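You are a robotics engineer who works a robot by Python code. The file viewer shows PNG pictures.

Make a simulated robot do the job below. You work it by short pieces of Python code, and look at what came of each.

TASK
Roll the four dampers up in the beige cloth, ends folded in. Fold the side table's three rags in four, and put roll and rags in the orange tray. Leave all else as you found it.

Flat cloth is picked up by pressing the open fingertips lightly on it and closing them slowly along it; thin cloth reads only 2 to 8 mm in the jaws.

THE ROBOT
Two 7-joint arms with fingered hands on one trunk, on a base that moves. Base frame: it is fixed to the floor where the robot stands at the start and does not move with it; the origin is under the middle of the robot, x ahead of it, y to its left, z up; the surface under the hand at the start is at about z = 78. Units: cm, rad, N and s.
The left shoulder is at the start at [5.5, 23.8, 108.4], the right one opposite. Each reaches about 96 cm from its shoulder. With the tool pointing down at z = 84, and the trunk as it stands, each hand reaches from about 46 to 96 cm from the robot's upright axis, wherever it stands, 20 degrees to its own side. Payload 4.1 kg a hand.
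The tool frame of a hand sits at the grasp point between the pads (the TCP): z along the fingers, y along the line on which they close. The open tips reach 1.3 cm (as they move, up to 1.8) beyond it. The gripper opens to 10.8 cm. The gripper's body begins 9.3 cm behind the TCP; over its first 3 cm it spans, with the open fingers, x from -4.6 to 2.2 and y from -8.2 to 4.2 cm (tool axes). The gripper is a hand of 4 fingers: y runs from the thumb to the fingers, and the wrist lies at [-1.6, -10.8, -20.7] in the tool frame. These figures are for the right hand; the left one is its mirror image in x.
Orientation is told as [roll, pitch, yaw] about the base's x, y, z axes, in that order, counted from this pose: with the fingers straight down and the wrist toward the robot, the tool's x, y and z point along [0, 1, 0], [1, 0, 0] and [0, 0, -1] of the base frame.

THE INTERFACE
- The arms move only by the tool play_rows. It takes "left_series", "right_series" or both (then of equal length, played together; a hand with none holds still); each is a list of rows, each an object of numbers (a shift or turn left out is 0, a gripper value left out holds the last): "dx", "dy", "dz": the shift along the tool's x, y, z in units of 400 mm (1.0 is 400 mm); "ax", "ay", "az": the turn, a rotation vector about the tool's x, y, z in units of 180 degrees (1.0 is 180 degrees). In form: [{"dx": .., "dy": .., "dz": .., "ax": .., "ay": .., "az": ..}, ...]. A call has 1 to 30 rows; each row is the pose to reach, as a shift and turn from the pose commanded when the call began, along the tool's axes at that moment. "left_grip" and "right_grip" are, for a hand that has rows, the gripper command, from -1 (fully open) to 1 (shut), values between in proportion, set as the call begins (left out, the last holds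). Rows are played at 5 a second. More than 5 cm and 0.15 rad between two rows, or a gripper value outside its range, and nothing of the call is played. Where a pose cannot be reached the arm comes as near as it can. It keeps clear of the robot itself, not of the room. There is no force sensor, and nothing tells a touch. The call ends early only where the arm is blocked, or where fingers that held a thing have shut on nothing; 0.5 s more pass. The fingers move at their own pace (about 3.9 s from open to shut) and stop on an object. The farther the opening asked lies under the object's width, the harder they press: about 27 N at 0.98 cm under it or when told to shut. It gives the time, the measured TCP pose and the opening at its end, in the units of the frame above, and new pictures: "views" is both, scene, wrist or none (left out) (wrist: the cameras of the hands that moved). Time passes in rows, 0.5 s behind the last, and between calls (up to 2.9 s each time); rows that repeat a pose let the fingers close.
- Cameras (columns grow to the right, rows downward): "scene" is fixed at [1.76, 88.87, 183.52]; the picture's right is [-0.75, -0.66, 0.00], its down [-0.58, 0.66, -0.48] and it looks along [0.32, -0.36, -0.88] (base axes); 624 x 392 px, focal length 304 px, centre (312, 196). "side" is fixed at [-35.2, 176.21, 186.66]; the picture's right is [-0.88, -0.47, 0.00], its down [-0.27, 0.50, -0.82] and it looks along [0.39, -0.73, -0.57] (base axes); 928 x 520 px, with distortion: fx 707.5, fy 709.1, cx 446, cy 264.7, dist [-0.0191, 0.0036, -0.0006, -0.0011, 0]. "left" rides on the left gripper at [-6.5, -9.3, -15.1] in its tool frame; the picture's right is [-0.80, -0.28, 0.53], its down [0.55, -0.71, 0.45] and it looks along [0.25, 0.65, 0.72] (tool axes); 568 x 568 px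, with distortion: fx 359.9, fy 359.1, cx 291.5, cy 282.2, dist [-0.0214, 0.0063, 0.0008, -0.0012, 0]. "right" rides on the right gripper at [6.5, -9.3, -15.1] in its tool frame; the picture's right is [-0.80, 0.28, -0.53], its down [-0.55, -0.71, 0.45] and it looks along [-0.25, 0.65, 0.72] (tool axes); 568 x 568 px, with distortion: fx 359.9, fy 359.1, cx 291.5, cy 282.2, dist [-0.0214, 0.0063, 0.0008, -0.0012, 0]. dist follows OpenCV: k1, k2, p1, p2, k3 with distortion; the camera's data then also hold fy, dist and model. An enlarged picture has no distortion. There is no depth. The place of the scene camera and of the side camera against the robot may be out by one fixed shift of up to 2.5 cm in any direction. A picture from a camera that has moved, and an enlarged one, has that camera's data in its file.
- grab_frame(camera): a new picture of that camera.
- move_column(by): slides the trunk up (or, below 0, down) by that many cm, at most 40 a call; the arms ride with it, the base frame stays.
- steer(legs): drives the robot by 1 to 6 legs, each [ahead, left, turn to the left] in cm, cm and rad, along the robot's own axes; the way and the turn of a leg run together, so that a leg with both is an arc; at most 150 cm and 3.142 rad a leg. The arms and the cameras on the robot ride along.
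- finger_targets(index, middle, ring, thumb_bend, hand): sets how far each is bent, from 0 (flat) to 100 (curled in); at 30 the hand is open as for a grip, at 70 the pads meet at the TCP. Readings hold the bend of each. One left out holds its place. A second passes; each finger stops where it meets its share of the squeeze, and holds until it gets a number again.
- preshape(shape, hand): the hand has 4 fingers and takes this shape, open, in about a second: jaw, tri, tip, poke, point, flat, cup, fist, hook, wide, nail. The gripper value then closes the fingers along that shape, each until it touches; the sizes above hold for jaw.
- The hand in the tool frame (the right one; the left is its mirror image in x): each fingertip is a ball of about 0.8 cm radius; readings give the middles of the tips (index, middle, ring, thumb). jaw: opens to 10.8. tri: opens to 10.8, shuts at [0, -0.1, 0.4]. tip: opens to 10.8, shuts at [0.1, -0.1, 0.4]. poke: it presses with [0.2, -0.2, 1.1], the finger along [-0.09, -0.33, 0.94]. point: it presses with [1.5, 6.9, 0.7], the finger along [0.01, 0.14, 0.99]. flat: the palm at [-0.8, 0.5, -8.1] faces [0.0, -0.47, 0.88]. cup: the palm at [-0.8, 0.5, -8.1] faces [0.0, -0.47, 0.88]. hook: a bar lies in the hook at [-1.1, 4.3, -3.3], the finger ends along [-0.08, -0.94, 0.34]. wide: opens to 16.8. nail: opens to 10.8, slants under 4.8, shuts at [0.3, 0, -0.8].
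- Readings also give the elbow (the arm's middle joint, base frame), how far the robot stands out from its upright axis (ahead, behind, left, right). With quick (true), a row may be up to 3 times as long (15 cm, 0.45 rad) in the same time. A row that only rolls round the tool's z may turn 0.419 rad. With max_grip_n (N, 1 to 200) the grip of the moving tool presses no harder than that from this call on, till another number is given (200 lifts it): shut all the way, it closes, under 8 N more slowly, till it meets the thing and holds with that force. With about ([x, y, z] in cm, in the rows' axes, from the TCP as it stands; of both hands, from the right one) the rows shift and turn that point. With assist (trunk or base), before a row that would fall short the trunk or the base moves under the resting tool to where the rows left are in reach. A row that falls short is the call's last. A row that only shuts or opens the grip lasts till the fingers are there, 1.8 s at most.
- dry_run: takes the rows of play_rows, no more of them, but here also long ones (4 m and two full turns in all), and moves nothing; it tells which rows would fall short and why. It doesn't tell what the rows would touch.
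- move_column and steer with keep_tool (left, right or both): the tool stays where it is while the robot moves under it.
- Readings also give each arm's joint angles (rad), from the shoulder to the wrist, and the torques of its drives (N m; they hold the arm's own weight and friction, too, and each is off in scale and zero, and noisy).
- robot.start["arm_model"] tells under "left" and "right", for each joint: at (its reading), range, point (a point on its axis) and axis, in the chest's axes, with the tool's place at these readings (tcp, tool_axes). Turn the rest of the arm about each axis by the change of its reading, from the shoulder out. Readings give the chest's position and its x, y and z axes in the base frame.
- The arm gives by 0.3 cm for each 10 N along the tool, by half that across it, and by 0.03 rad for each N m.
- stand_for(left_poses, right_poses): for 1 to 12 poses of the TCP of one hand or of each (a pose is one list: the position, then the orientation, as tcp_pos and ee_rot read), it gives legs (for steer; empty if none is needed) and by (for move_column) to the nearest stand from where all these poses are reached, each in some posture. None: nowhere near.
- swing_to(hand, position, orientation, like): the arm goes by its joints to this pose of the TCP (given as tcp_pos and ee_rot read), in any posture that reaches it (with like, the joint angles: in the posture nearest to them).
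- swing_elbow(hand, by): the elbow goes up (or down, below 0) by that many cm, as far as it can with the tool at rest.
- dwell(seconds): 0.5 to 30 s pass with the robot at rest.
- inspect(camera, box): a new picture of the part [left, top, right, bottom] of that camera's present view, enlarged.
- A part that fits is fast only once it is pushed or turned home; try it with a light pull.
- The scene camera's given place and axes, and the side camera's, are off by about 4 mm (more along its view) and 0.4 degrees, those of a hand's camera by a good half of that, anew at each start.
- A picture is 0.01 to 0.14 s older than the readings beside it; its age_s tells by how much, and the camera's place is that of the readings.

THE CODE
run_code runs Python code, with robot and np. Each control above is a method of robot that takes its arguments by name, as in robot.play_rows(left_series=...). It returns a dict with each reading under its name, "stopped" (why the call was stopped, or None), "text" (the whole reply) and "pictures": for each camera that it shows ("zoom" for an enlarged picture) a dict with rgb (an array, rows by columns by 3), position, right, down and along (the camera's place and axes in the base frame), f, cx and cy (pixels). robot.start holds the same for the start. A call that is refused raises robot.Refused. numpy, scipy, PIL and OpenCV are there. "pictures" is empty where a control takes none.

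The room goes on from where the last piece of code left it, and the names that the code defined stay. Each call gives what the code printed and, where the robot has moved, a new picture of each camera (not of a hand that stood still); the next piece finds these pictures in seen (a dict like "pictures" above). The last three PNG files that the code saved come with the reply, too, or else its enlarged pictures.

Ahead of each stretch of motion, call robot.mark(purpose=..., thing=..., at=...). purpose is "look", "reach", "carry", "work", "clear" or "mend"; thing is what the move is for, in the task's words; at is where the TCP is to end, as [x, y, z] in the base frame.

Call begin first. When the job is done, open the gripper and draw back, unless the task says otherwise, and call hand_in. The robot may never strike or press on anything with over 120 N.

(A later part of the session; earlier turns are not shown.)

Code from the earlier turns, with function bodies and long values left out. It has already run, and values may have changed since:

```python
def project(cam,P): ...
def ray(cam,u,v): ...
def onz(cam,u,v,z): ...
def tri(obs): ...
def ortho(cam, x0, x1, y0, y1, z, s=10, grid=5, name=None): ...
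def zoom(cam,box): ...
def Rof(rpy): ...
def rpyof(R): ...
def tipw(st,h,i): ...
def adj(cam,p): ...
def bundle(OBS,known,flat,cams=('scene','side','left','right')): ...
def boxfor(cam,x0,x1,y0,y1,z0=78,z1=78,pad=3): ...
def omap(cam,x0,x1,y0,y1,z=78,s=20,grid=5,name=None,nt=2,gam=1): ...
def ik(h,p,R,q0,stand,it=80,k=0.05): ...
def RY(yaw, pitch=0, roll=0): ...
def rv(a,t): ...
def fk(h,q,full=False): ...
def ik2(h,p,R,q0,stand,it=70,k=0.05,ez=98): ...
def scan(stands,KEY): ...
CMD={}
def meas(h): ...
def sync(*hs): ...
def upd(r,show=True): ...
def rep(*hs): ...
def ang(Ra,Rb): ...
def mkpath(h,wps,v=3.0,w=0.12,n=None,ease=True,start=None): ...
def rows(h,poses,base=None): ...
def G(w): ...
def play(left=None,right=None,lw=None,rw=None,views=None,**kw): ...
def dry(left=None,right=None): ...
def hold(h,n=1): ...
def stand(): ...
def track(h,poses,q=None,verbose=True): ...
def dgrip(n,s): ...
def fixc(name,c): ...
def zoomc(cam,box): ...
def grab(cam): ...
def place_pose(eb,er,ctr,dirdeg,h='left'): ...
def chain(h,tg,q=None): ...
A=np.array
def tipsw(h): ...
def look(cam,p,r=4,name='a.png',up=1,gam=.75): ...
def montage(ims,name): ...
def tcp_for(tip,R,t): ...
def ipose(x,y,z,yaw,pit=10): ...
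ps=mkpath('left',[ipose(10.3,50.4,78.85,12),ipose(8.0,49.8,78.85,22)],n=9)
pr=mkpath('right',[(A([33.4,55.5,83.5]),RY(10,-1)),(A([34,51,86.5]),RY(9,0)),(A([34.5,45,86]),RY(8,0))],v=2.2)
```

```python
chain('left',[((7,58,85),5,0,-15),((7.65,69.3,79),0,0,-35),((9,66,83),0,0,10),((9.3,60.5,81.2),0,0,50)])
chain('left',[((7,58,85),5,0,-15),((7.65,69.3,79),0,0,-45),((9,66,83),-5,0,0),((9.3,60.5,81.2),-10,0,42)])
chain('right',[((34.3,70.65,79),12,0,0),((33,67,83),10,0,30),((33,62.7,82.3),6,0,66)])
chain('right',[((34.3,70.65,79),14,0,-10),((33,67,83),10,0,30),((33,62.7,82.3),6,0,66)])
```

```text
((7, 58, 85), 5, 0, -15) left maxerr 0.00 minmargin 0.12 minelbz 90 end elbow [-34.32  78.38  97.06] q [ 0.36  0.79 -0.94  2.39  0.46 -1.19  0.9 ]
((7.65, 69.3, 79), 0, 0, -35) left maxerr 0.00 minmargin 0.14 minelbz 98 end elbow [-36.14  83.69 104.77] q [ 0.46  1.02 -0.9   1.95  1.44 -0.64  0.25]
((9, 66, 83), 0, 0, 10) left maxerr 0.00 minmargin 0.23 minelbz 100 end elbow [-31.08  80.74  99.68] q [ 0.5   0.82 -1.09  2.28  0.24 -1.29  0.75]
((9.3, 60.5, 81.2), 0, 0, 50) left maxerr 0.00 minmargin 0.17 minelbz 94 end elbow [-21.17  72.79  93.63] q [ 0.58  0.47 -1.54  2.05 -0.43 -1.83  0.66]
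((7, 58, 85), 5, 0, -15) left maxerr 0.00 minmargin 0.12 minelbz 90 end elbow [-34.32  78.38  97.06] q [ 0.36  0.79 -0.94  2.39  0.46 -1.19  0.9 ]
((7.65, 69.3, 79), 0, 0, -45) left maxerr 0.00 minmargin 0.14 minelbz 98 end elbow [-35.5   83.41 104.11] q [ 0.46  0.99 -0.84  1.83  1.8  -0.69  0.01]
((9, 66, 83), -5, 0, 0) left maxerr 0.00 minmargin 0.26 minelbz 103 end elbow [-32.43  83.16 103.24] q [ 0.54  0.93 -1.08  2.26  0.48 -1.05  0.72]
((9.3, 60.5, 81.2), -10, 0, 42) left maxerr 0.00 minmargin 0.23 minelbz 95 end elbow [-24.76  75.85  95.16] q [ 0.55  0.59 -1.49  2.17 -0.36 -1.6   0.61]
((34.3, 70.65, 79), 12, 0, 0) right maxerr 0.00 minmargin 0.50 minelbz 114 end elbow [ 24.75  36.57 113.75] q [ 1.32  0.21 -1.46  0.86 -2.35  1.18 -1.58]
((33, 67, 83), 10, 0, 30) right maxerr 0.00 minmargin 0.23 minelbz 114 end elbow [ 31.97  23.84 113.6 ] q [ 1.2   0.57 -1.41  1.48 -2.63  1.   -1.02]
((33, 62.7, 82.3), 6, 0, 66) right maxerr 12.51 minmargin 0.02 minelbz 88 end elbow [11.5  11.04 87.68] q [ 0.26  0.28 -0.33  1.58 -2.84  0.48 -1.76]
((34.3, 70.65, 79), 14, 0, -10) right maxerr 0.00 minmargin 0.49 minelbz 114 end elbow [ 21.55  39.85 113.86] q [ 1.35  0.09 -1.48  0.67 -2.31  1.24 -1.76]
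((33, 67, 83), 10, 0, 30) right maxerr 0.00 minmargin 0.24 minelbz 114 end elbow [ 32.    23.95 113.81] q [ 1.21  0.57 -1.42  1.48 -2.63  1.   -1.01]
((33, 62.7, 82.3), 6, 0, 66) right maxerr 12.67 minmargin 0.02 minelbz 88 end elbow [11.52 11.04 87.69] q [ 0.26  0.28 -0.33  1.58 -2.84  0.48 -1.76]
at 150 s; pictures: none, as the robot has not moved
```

```python
def dryseq(h,tg):
    ps=[(A(t[0],float),RY(*t[1:])) for t in tg]
    r=robot.dry_run(**{h+'_series':rows(h,ps)});return r['text'].split('\n'+h+' fingertips')[0][:400]
for fin in[(6,0,45),(6,0,55),(6,0,65),(20,0,55),(20,0,65),(10,-15,60),(10,15,60)]:
    print(fin,dryseq('right',[((34.3,70.65,84),12,0,-10),((34.3,70.65,79),12,0,-12),((33,67,83),10,0,25),((33,62.7,82.3),*fin)]))
print(dryseq('left',[((7,58,85),5,0,-15),((7.65,69.3,79),0,0,-40),((9,66,83),0,0,5),((9.3,60.5,81.2),-3,0,48)]))
```

```text
(6, 0, 45) right hand would fall short: row 4 (row 4: joint 5 at its end (1 is at the shoulder); short by 0.8 cm and 0.07 rad; another posture of the arm reaches the last pose; with assist the robot looks for a place from which the rows are in reach)
(6, 0, 55) right hand would fall short: row 4 (row 4: joint 5 at its end (1 is at the shoulder); short by 2.0 cm and 0.244 rad; another posture of the arm reaches the last pose; with assist the robot looks for a place from which the rows are in reach)
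(6, 0, 65) right hand would fall short: row 4 (row 4: joint 5 at its end (1 is at the shoulder); short by 2.5 cm and 0.401 rad; another posture of the arm reaches the last pose; with assist the robot looks for a place from which the rows are in reach)
(20, 0, 55) every row is in reach
(20, 0, 65) every row is in reach
(10, -15, 60) right hand would fall short: row 4 (row 4: joint 5 at its end (1 is at the shoulder); short by 2.8 cm and 0.419 rad; another posture of the arm reaches the last pose; with assist the robot looks for a place from which the rows are in reach)
(10, 15, 60) every row is in reach
every row is in reach
at 150 s; pictures: scene, side
```

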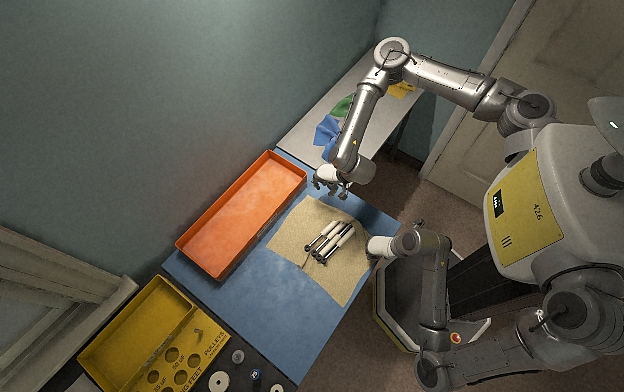

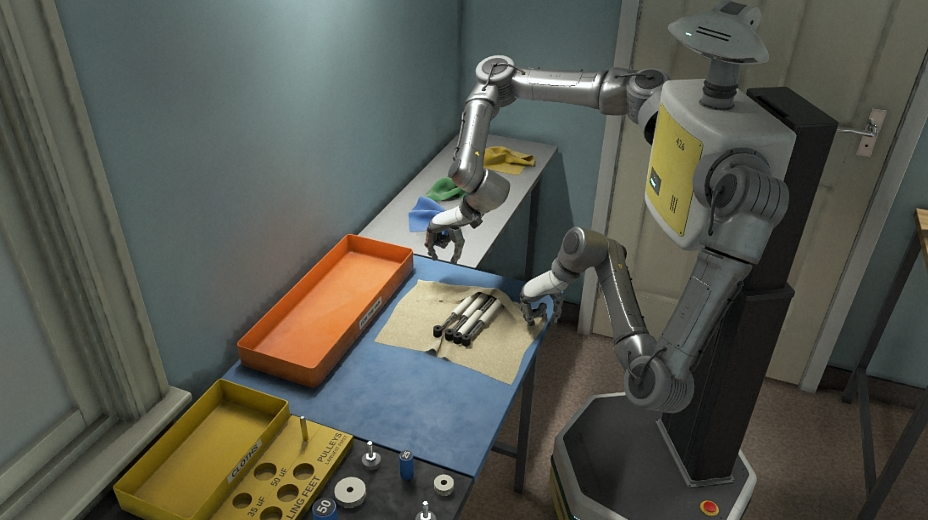

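```python
robot.mark(purpose='reach',thing='left end of the beige cloth',at=[7.7,69.4,79])
RL=RY(-1,1.2,-35);RR=RY(12,-0.7,-10)
p_,R_=CMD['left']
pl=mkpath('left',[(p_+[0,0,2.2],R_),(A([7.5,60,84]),RY(8,4,-17)),(A([7.7,69.0,81.8]),RL),(A([7.7,69.4,80.2]),RL),(A([7.7,69.4,78.9]),RL)],n=20)
pr=mkpath('right',[(A([34.3,60,86]),RY(10,0,-5)),(A([34.3,70.2,82]),RR),(A([34.3,70.7,80.2]),RR),(A([34.3,70.7,78.92]),RR)],n=20)
d=dry(pl,pr)
r=play(pl,pr,lw=3.5,rw=3.5,max_grip_n=15);rep();print(tipsw('left'),tipsw('right'))
a=look('left',[8,69,79],6,None,gam=.7);b=look('right',[34,71,79],6,None,gam=.7);montage([a['im'],b['im']],'a.png')
look('side',[20,68,80],11,'b.png',gam=.7)
```

```text
every row is in reach
left fingertips at the last pose, as now bent (base frame): [[10.1, 69.1, 78.5], [7.3, 73.1, 82.7], [6.9, 75.1, 82.4], [5.0, 69.5, 78.7]]
right fingertips at the last pose, as now bent (base frame): [[36.5, 71.2, 78.7], [33.7, 70.7, 84.2], [33.7, 69.0, 85.4], [31.8, 70.0, 78.8]]
left [ 7.63 69.45 79.39] cmd [ 7.7 69.4 78.9] rpy [-35.01   1.32  -0.97] w 3.65 elb [-36.7, 81.6, 101.2] 
   tips [[0.01, 2.34, 0.4], [0.9, -0.41, -5.1], [2.64, -0.76, -6.04], [0.25, -2.67, 0.34]] 
   q [0.382, 0.923, -0.726, 1.948, 1.395, -0.824, 0.23] tq [11.91, 8.76, 3.87, 2.32, -1.64, 0.16, -0.45]
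right [34.11 70.91 79.38] cmd [34.3  70.7  78.92] rpy [-9.91 -0.69 11.8 ] w 3.55 elb [21.3, 40.2, 114.4] 
   tips [[-0.02, 2.51, 0.41], [-0.94, -0.39, -5.06], [-2.68, -0.75, -5.97], [-0.16, -2.63, 0.28]] 
   q [1.37, 0.094, -1.506, 0.675, -2.292, 1.265, -1.714] tq [22.03, 5.55, 6.2, 1.05, 0.52, -0.09, -0.27]
[array([ 9.96, 69.19, 79.  ]), array([ 4.95, 69.51, 79.03])] [array([36.59, 71.34, 79.01]), array([31.58, 70.17, 79.1 ])]
at 154 s; pictures: scene, right, left, side, a.png, b.png
```

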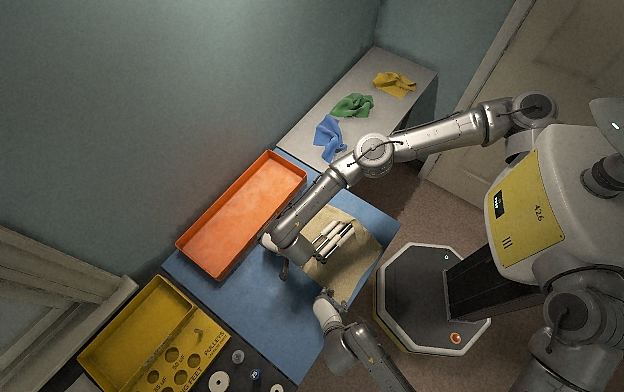

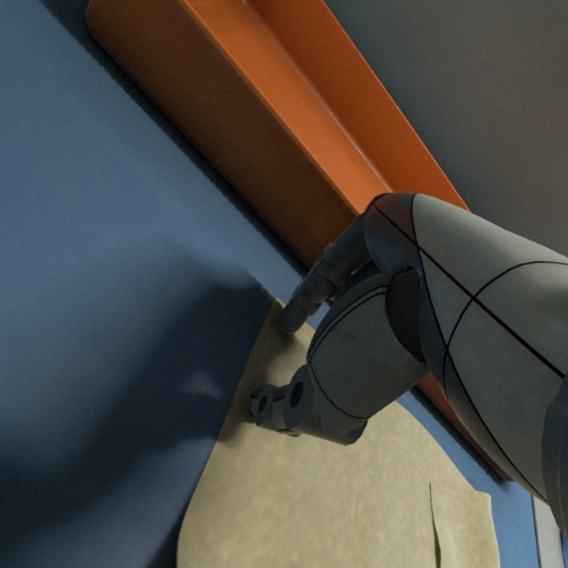

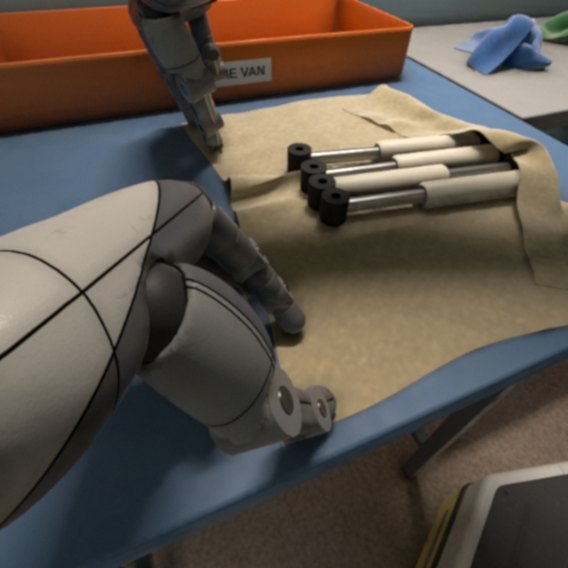

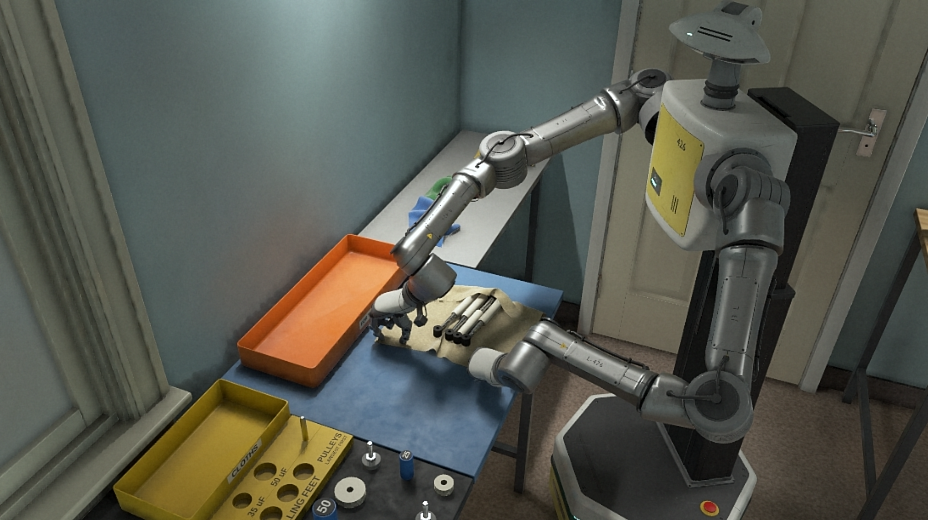

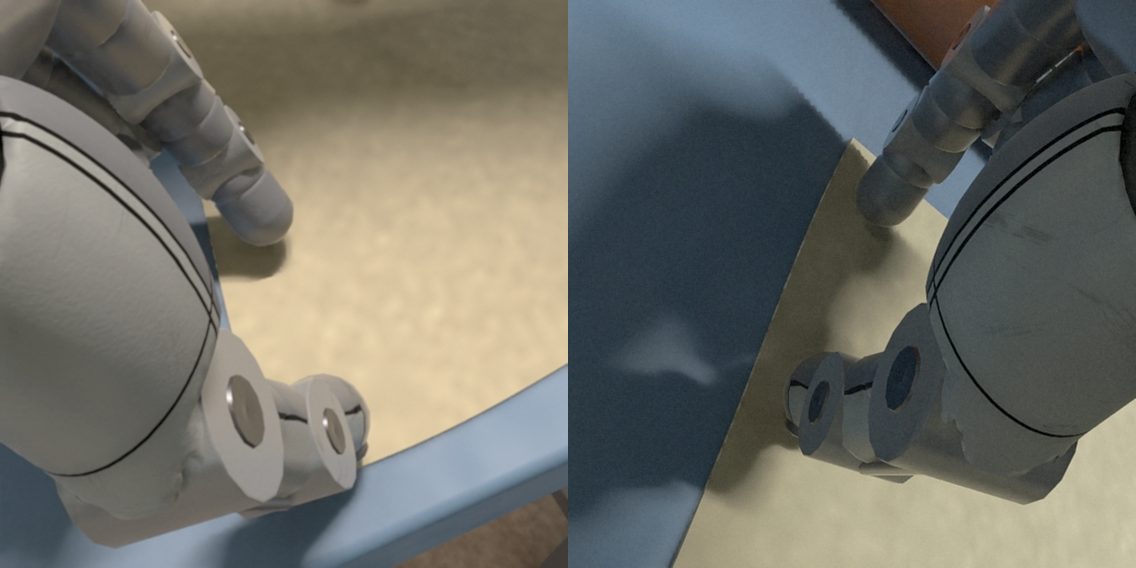

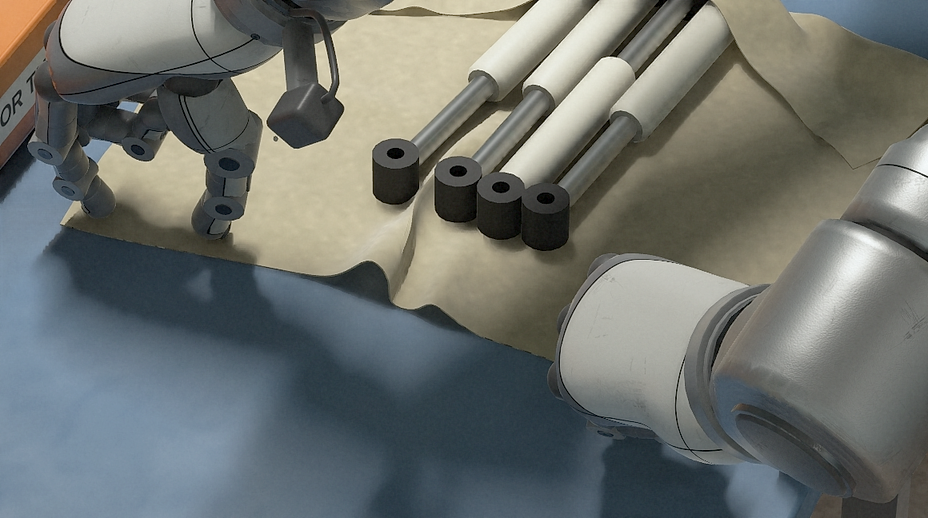

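```python
RL=RY(-1,1.7,-35)
pl=mkpath('left',[(CMD['left'][0]+1.2*RL[:,1]*[1,1,0],RL)],n=9,ease=False)
pr=mkpath('right',[(CMD['right'][0]-1.2*RR[:,1]*[1,1,0],RR)],n=9,ease=False)
r=play(pl,pr,lw=0,rw=0,max_grip_n=7);rep()
a=look('left',[9,69,79],6,None,gam=.7);b=look('right',[33,71,79],6,None,gam=.6);montage([a['im'],b['im']],'a.png')
look('side',[20,68,80],11,'b.png',gam=.7)
```

```text
STOPPED: stopped in row 6 (left hand): the held thing left the tool; the commanded pose is now the measured one
t: 156.3
left_tcp_pos: [8.26, 69.49, 79.15]
left_ee_rot: [-0.611, 0.023, -0.017]
left_width: 1.23
left_shape: tip
left_bend: [71.0, 100.0, 100.0, 66.0]
left_fingertips: [[-0.24, 0.53, 0.2], [0.91, -0.3, -6.42], [2.73, -0.52, -7.14], [-0.14, -0.74, 0.1]]
left_joint angles: [0.393, 0.911, -0.73, 1.934, 1.391, -0.826, 0.23]
left_joint torques: [13.51, 9.11, 6.42, 6.37, -0.67, 0.98, -0.02]
left_elbow: [-36.1, 81.5, 101.0]
right_tcp_pos: [33.55, 70.86, 79.53]
right_ee_rot: [-0.173, -0.014, 0.208]
right_width: 0.0
right_shape: tip
right_bend: [70.0, 93.0, 95.0, 70.0]
right_fingertips: [[0.19, 0.3, 0
left [ 8.26 69.49 79.15] cmd [ 8.26 69.49 79.15] rpy [-35.01   1.32  -0.97] w 1.23 elb [-36.1, 81.5, 101.0] 
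   tips [[-0.24, 0.53, 0.2], [0.91, -0.3, -6.42], [2.73, -0.52, -7.14], [-0.14, -0.74, 0.1]] 
   q [0.393, 0.911, -0.73, 1.934, 1.391, -0.826, 0.23] tq [13.51, 9.11, 6.42, 6.37, -0.67, 0.98, -0.02]
right [33.55 70.86 79.53] cmd [33.55 70.86 79.53] rpy [-9.91 -0.8  11.92] w 0.0 elb [21.6, 40.0, 114.7] 
   tips [[0.19, 0.3, 0.43], [-0.94, -0.39, -5.06], [-2.68, -0.75, -5.97], [0.19, -1.0, 0.49]] 
   q [1.377, 0.105, -1.515, 0.719, -2.29, 1.285, -1.688] tq [24.63, 6.86, 6.63, 1.14, 0.0, -0.08, -0.2]
at 157 s; pictures: scene, right, left, side, a.png, b.png
```

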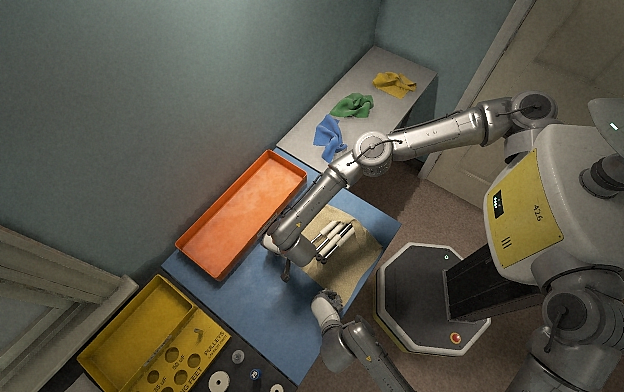

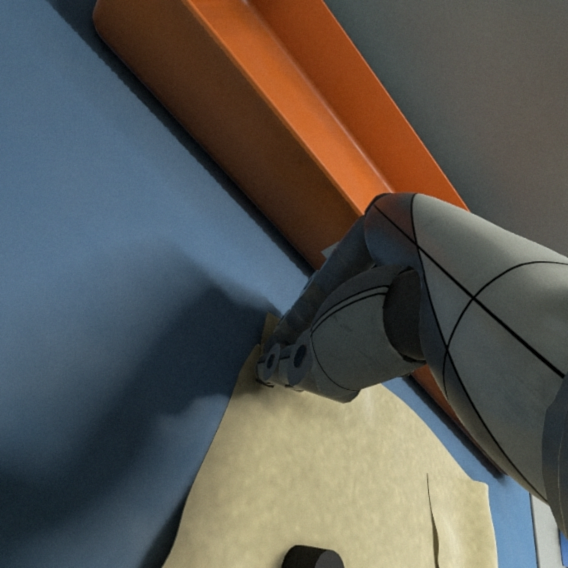

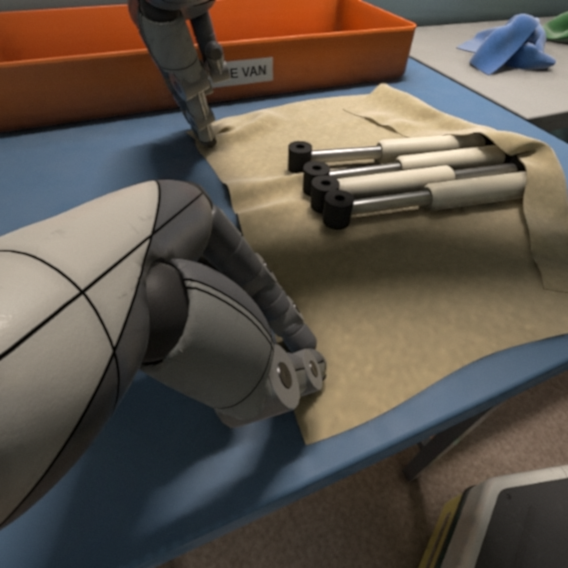

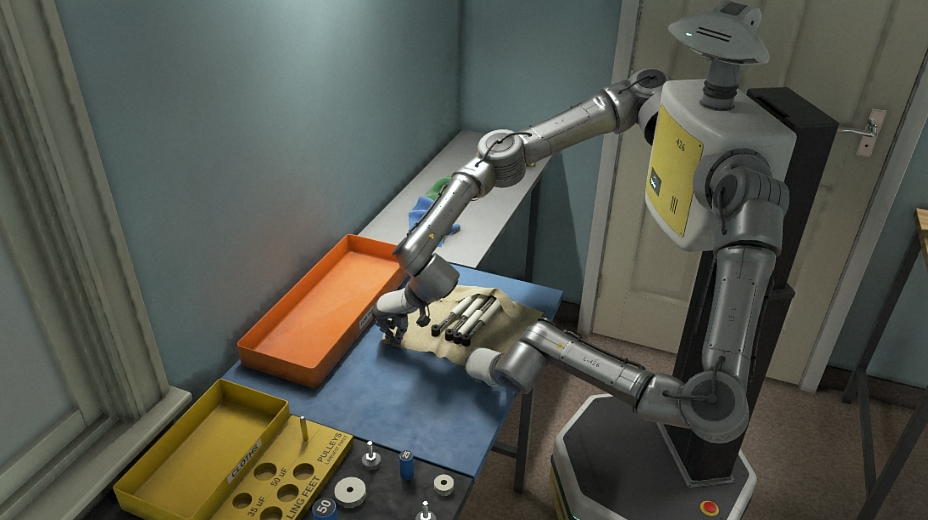

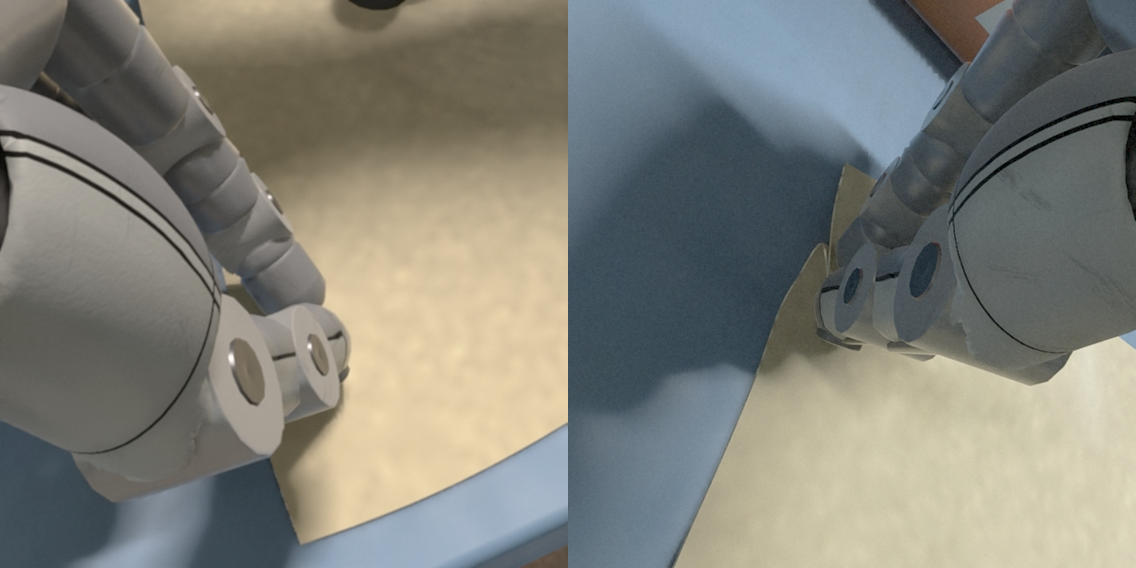

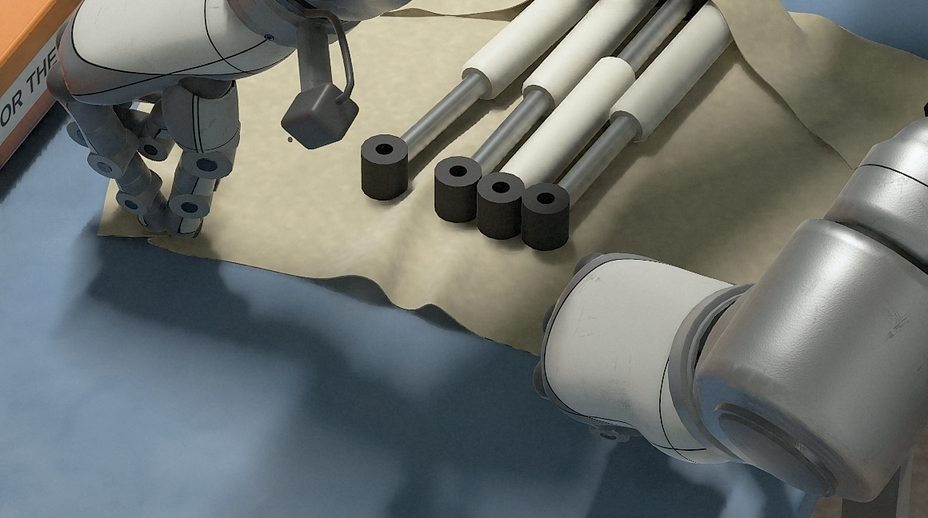

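```python
print(onz(a,303,543,77.95),onz(a,272,457,77.95),onz(a,565,425,77.95))
robot.mark(purpose='mend',thing='left end of the beige cloth',at=[7.7,69.3,79])
cx=onz(a,303,543,77.95)
RL=RY(-1,0.0,-8);x0=max(cx[0],3.9)+3.55
pl=mkpath('left',[(A([8.1,69.4,80.4]),RY(-1,1,-28)),(A([x0,69.3,80.6]),RL),(A([x0,69.3,78.9]),RL)],n=10)
r=play(pl,lw=3.6,max_grip_n=15);rep('left');print(tipsw('left'))
pl=mkpath('left',[(CMD['left'][0]+1.2*RL[:,1]*[1,1,0],RL)],n=9,ease=False)
r=play(pl,lw=0,max_grip_n=7);rep('left')
look('left',[9,69,79],5,'a.png',gam=.7);look('side',[9,69,80],6,'b.png',gam=.7)
```

```text
[ 4.18 70.18 77.95] [ 5.89 70.23 77.95] [ 4.79 64.31 77.95]
left [ 7.76 69.29 79.32] cmd [ 7.73 69.3  78.9 ] rpy [-7.79  0.11 -0.8 ] w 3.7 elb [-36.7, 79.8, 98.8] 
   tips [[0.03, 2.42, 0.33], [1.04, -0.4, -5.22], [2.68, -0.83, -6.08], [0.16, -2.54, 0.25]] 
   q [0.342, 0.866, -0.829, 2.149, 0.639, -0.995, 0.52] tq [9.15, 7.52, 3.1, 3.6, -0.66, -0.27, -0.13]
[array([10.18, 69.24, 78.98]), array([ 5.22, 69.45, 79.06])]
left [ 8.91 69.25 79.19] cmd [ 8.93 69.28 78.9 ] rpy [-7.91  0.17 -0.8 ] w 1.27 elb [-35.5, 79.7, 98.6] 
   tips [[-0.18, 0.87, 0.19], [0.91, -0.18, -6.36], [2.78, -0.44, -7.06], [-0.11, -0.85, 0.11]] 
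   q [0.367, 0.843, -0.836, 2.122, 0.644, -1.002, 0.518] tq [10.69, 7.19, 4.29, 4.69, -1.08, 0.19, -0.17]
at 162 s; pictures: scene, left, side, a.png, b.png
```

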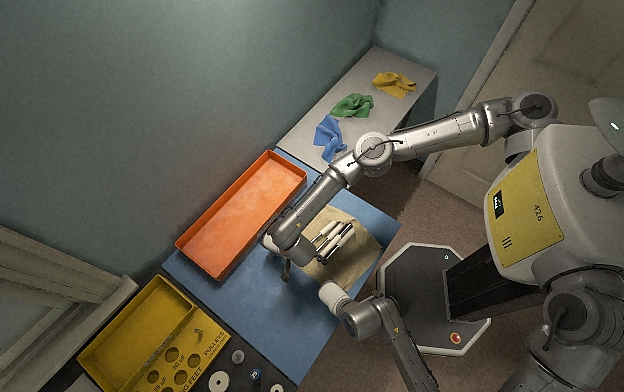

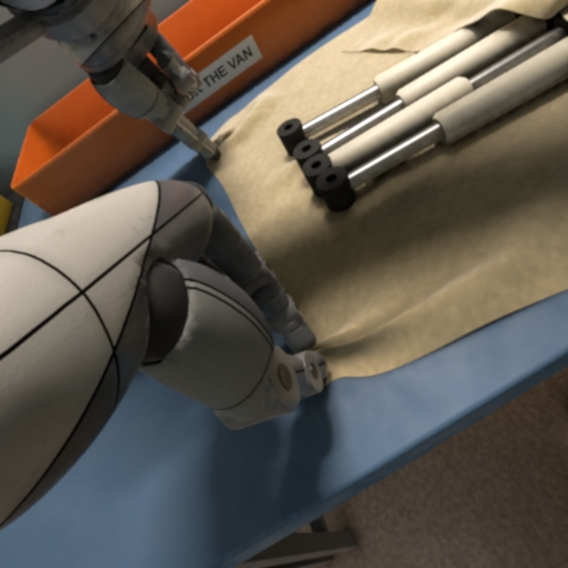

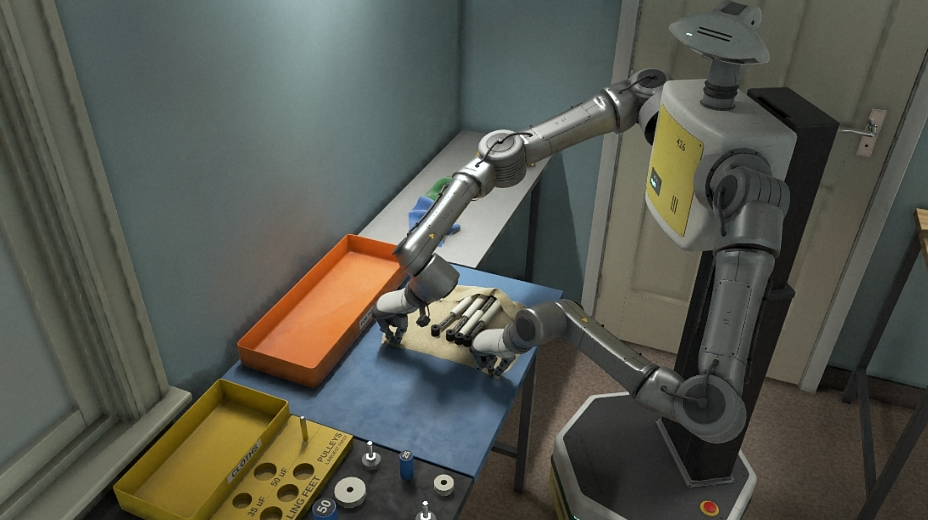

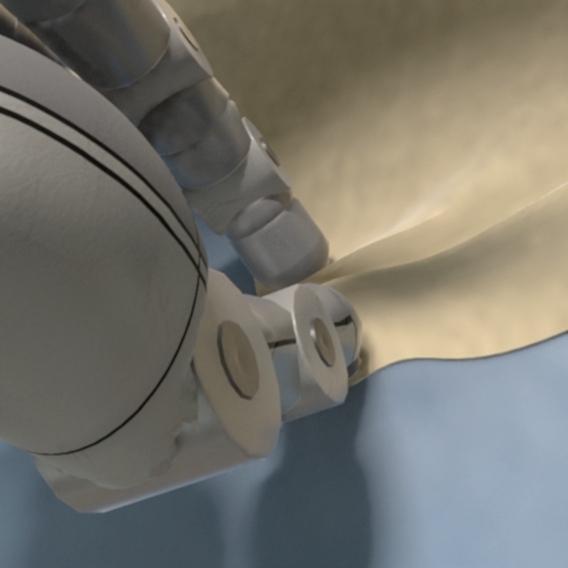

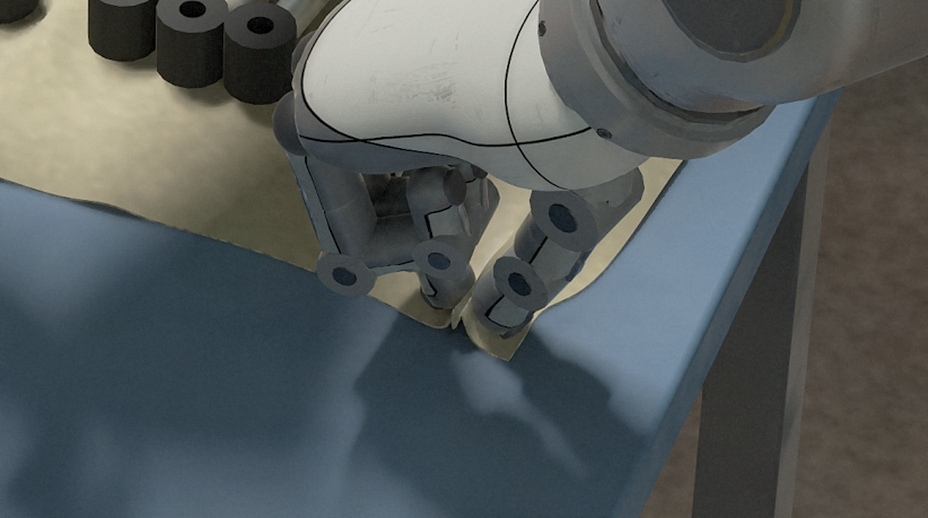

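```python
robot.mark(purpose='work',thing='left end of the beige cloth',at=[9.3,60.2,81.2])
wl=[((9.0,68.7,81.0),(-1,0,0)),((9.1,66,82.8),(-1,0,16)),((9.2,62.5,82.9),(-2,0,35)),((9.3,60.4,82.0),(-3,0,46)),((9.3,60.2,81.2),(-3,0,50))]
wr=[((33.5,70.3,81.2),(12,0,0)),((33.4,67.6,83),(12,3,20)),((33.3,64.3,83.1),(13,7,42)),((33.3,62.6,82.4),(14,10,56)),((33.3,62.5,81.7),(14,10,60))]
pl=mkpath('left',[(A(p),RY(*a)) for p,a in wl],n=18);pr=mkpath('right',[(A(p),RY(*a)) for p,a in wr],n=18)
track('left',pl);track('right',pr);d=dry(pl,pr)
if 'every row is in reach' in d['text'] and 'short' not in d['text']:
    r=play(pl,pr,lw=0,rw=0,max_grip_n=12);rep()
    look('side',[21,62,80],11,'a.png',gam=.7);look('scene',[22,55,79],19,'b.png',2,gam=.7)
```

```text
left maxerr 0.00 minmargin 0.25 minelbz 92 end elbow [-23.88  71.26  91.72] q [ 0.48  0.45 -1.45  2.05 -0.51 -1.75  0.53]
right maxerr 0.11 minmargin 0.02 minelbz 105 end elbow [ 30.18  10.97 104.98] q [ 0.81  0.75 -1.13  1.56 -2.84  0.48 -0.83]
every row is in reach
left fingertips at the last pose, as now bent (base frame): [[10.1, 60.2, 80.9], [8.9, 55.9, 85.9], [8.7, 56.5, 87.8], [8.4, 60.2, 81.0]]
right fingertips at the last pose, as now bent (base frame): [[33.6, 62.8, 81.5], [35.0, 56.5, 84.0], [34.9, 54.9, 82.8], [32.5, 62.5, 81.6]]
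left [ 9.29 60.1  81.22] cmd [ 9.3 60.2 81.2] rpy [49.79  0.17 -2.98] w 0.47 elb [-23.9, 71.3, 91.7] 
   tips [[-0.09, 0.69, 0.45], [0.91, -0.18, -6.36], [2.78, -0.44, -7.06], [-0.04, -0.88, 0.21]] 
   q [0.494, 0.452, -1.461, 2.058, -0.51, -1.758, 0.531] tq [11.03, 1.22, 3.55, 8.07, -2.02, 0.0, 0.09]
right [33.39 62.35 81.59] cmd [33.3 62.5 81.7] rpy [60.22  9.8  13.81] w 0.0 elb [29.4, 10.2, 103.9] 
   tips [[0.29, 0.64, 0.48], [-0.95, -0.45, -5.72], [-2.66, -0.71, -6.58], [0.08, -0.66, 0.26]] 
   q [0.771, 0.742, -1.07, 1.571, -2.829, 0.483, -0.897] tq [21.07, 8.91, 10.85, 5.7, 0.41, -0.73, -0.38]
at 167 s; pictures: scene, right, left, side, a.png, b.png
```

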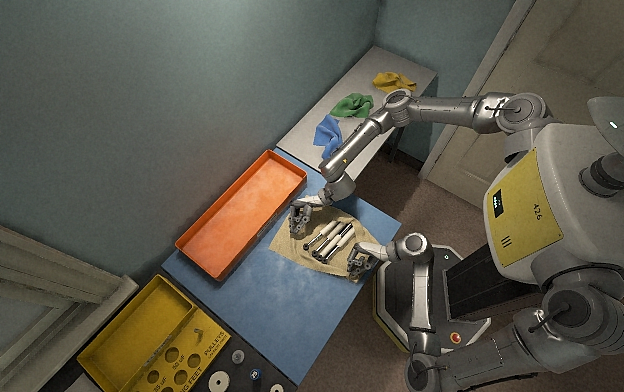

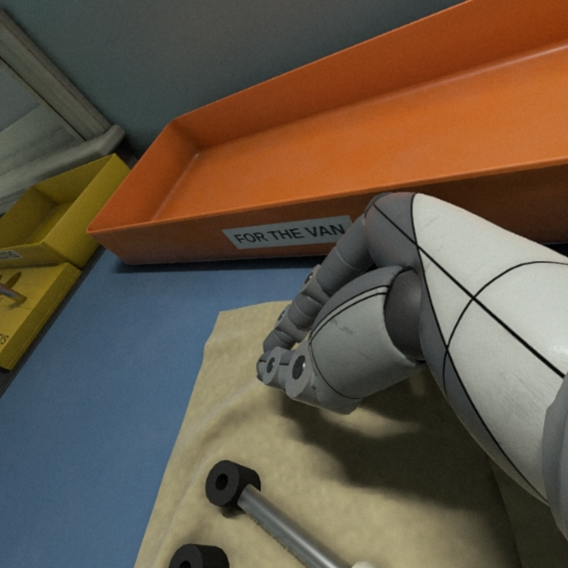

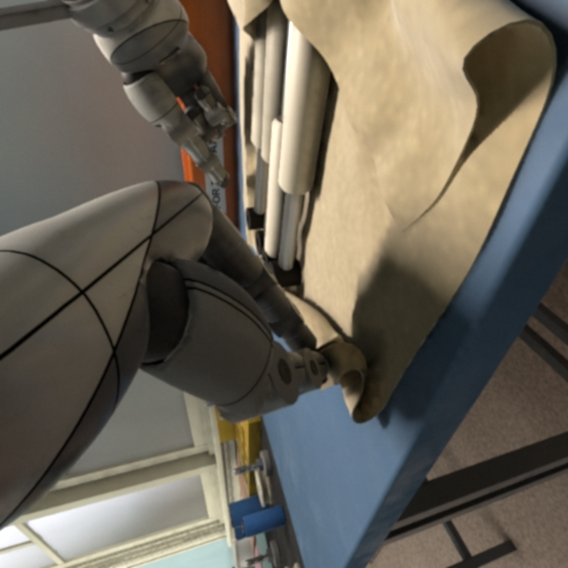

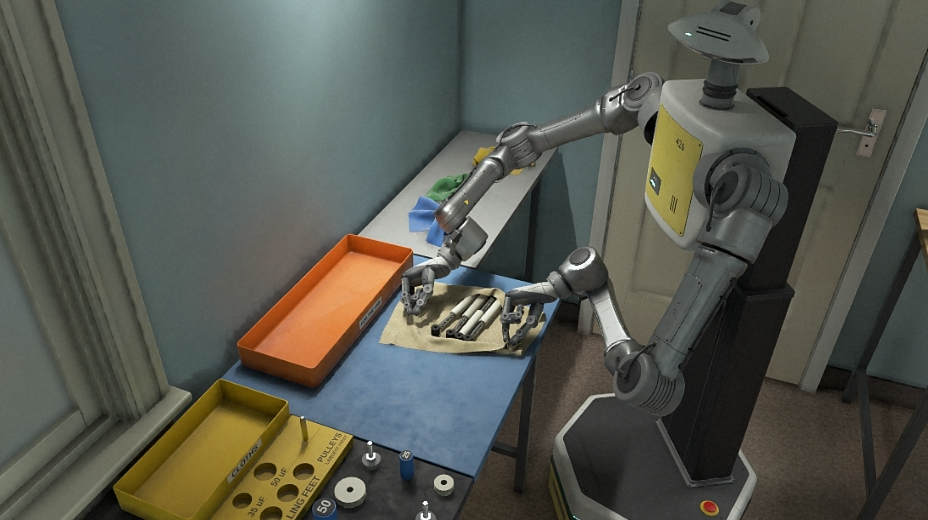

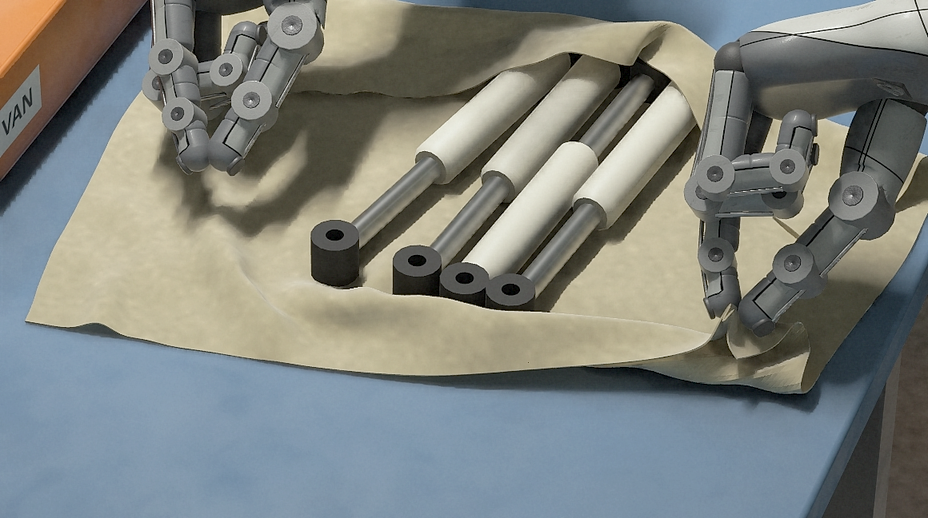

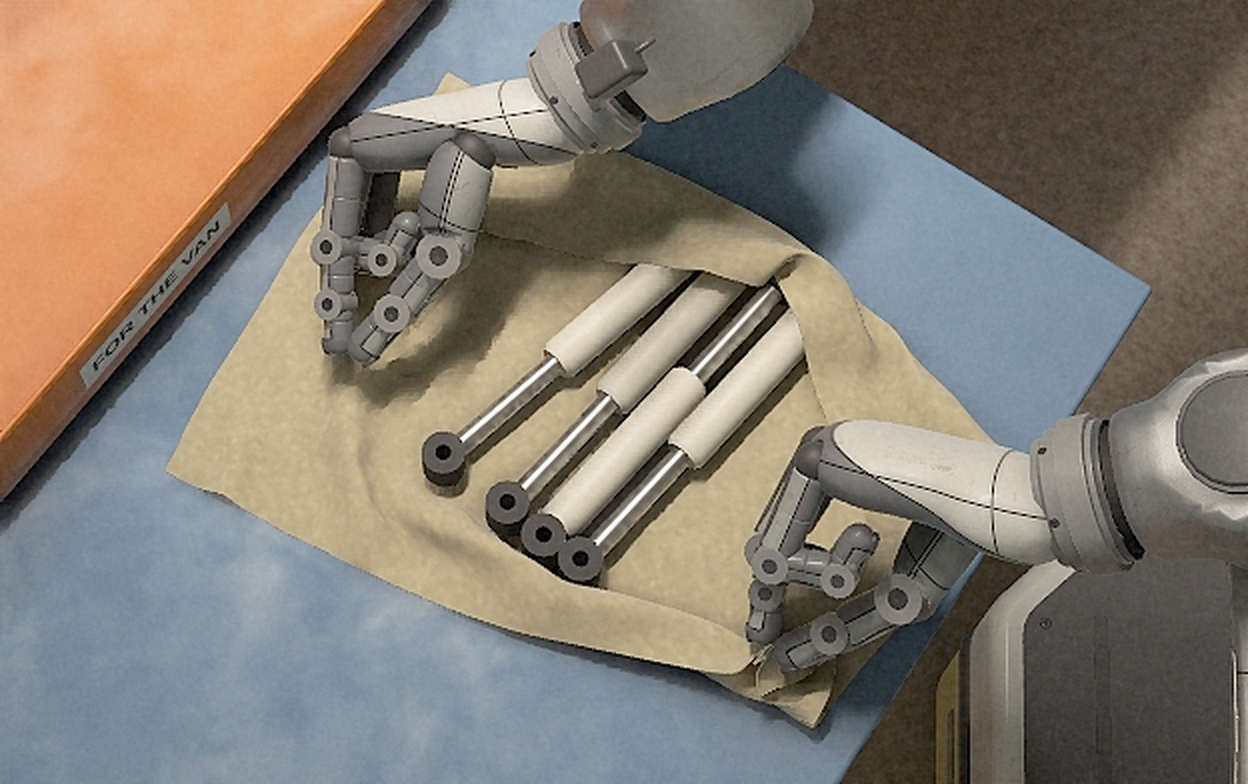

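```python
omap('scene',0,45,40,80,77.9,22,5,'a.png',gam=.8)
omap('side',0,45,40,80,77.9,22,5,'b.png',gam=.8)
```

```text
at 171 s; pictures: a.png, b.png
```

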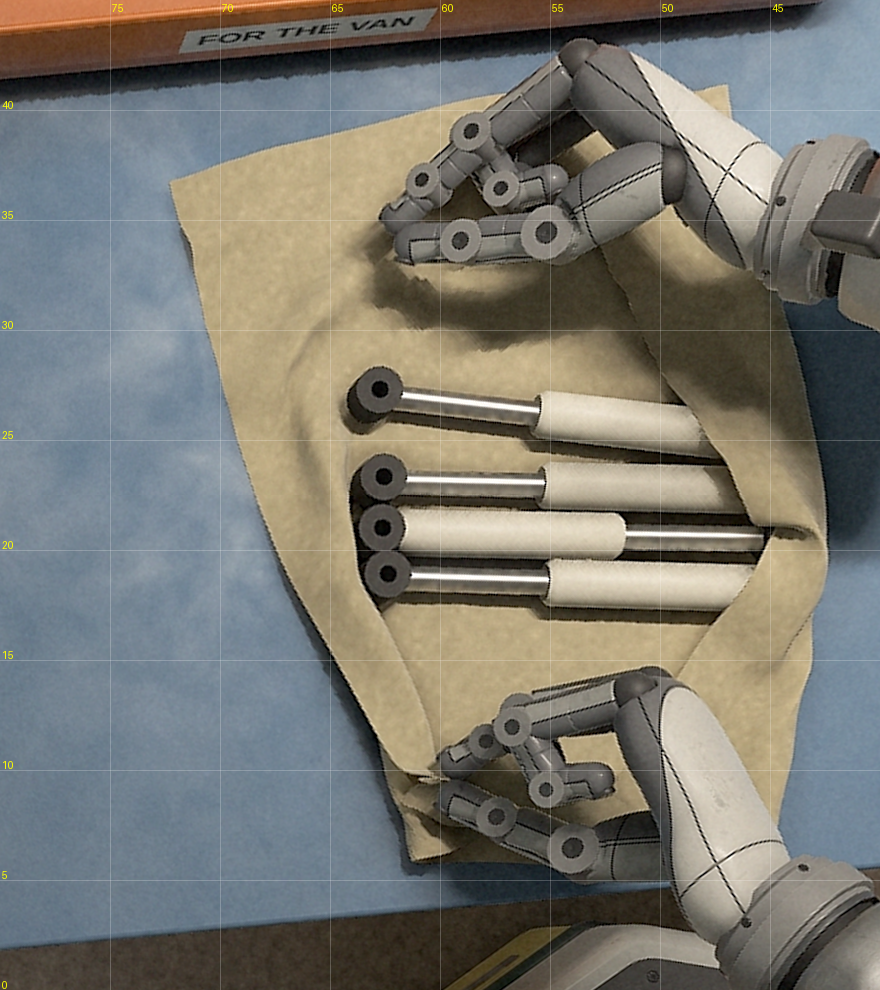

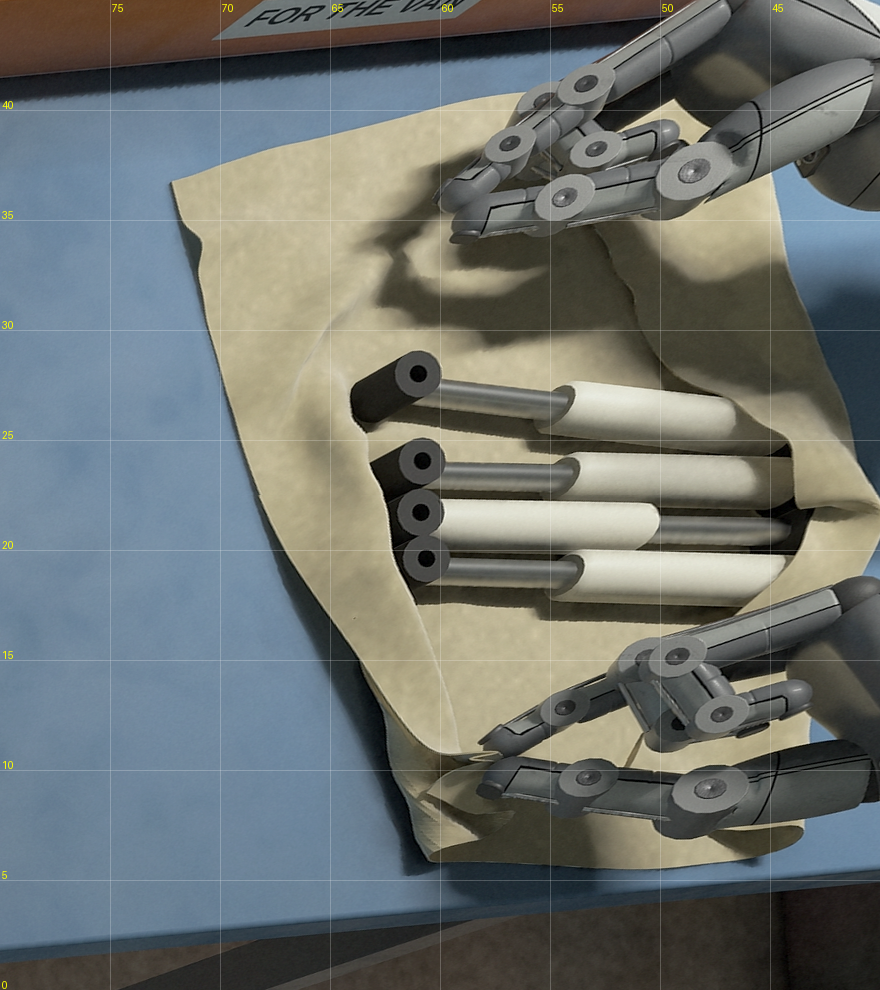

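```python
robot.mark(purpose='mend',thing='left end of the beige cloth',at=[33.1,70.1,79])
RR=RY(15,-0.5,-8)
pr=mkpath('right',[(A([33.4,65.5,83.3]),RY(14,6,32)),(A([33.2,69.7,82]),RR),(A([33.2,70.05,80.2]),RR),(A([33.2,70.05,78.9]),RR)],n=16)
d=dry(right=pr)
r=play(right=pr,rw=4.0,max_grip_n=15);rep('right');print(tipsw('right'))
pr=mkpath('right',[(CMD['right'][0]-1.8*RR[:,1]*[1,1,0],RR)],n=8,ease=False)+[(CMD['right'][0]-1.8*RR[:,1]*[1,1,0],RR)]*2
r=play(right=pr,rw=0,max_grip_n=7);rep('right')
look('right',[32,70,79],5,'a.png',gam=.6);look('side',[31,70,80],5,'b.png',gam=.6)
```

```text
every row is in reach
right fingertips at the last pose, as now bent (base frame): [[33.8, 70.2, 78.3], [32.9, 69.6, 84.6], [33.0, 67.9, 85.7], [32.6, 69.7, 78.5]]
right [33.24 70.02 79.35] cmd [33.2  70.05 78.9 ] rpy [-8.02 -0.92 14.9 ] w 4.2 elb [23.4, 38.1, 114.3] 
   tips [[0.03, 2.8, 0.4], [-0.82, -0.37, -5.1], [-2.64, -0.87, -5.99], [-0.27, -2.91, 0.28]] 
   q [1.342, 0.169, -1.478, 0.843, -2.354, 1.274, -1.67] tq [18.17, 5.02, 5.81, 1.76, 1.0, -0.34, -0.28]
[array([35.96, 70.72, 78.99]), array([30.51, 68.98, 79.06])]
right [31.71 69.58 79.25] cmd [31.46 69.58 78.9 ] rpy [-8.02 -0.92 14.78] w 1.3 elb [23.7, 37.8, 114.4] 
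   tips [[0.15, 0.78, 0.28], [-0.89, -0.35, -6.3], [-2.74, -0.39, -7.11], [0.11, -0.81, 0.16]] 
   q [1.344, 0.178, -1.494, 0.911, -2.358, 1.309, -1.618] tq [18.87, 3.26, 6.29, 2.51, 1.24, -0.31, -0.28]
at 177 s; pictures: scene, right, side, a.png, b.png
```

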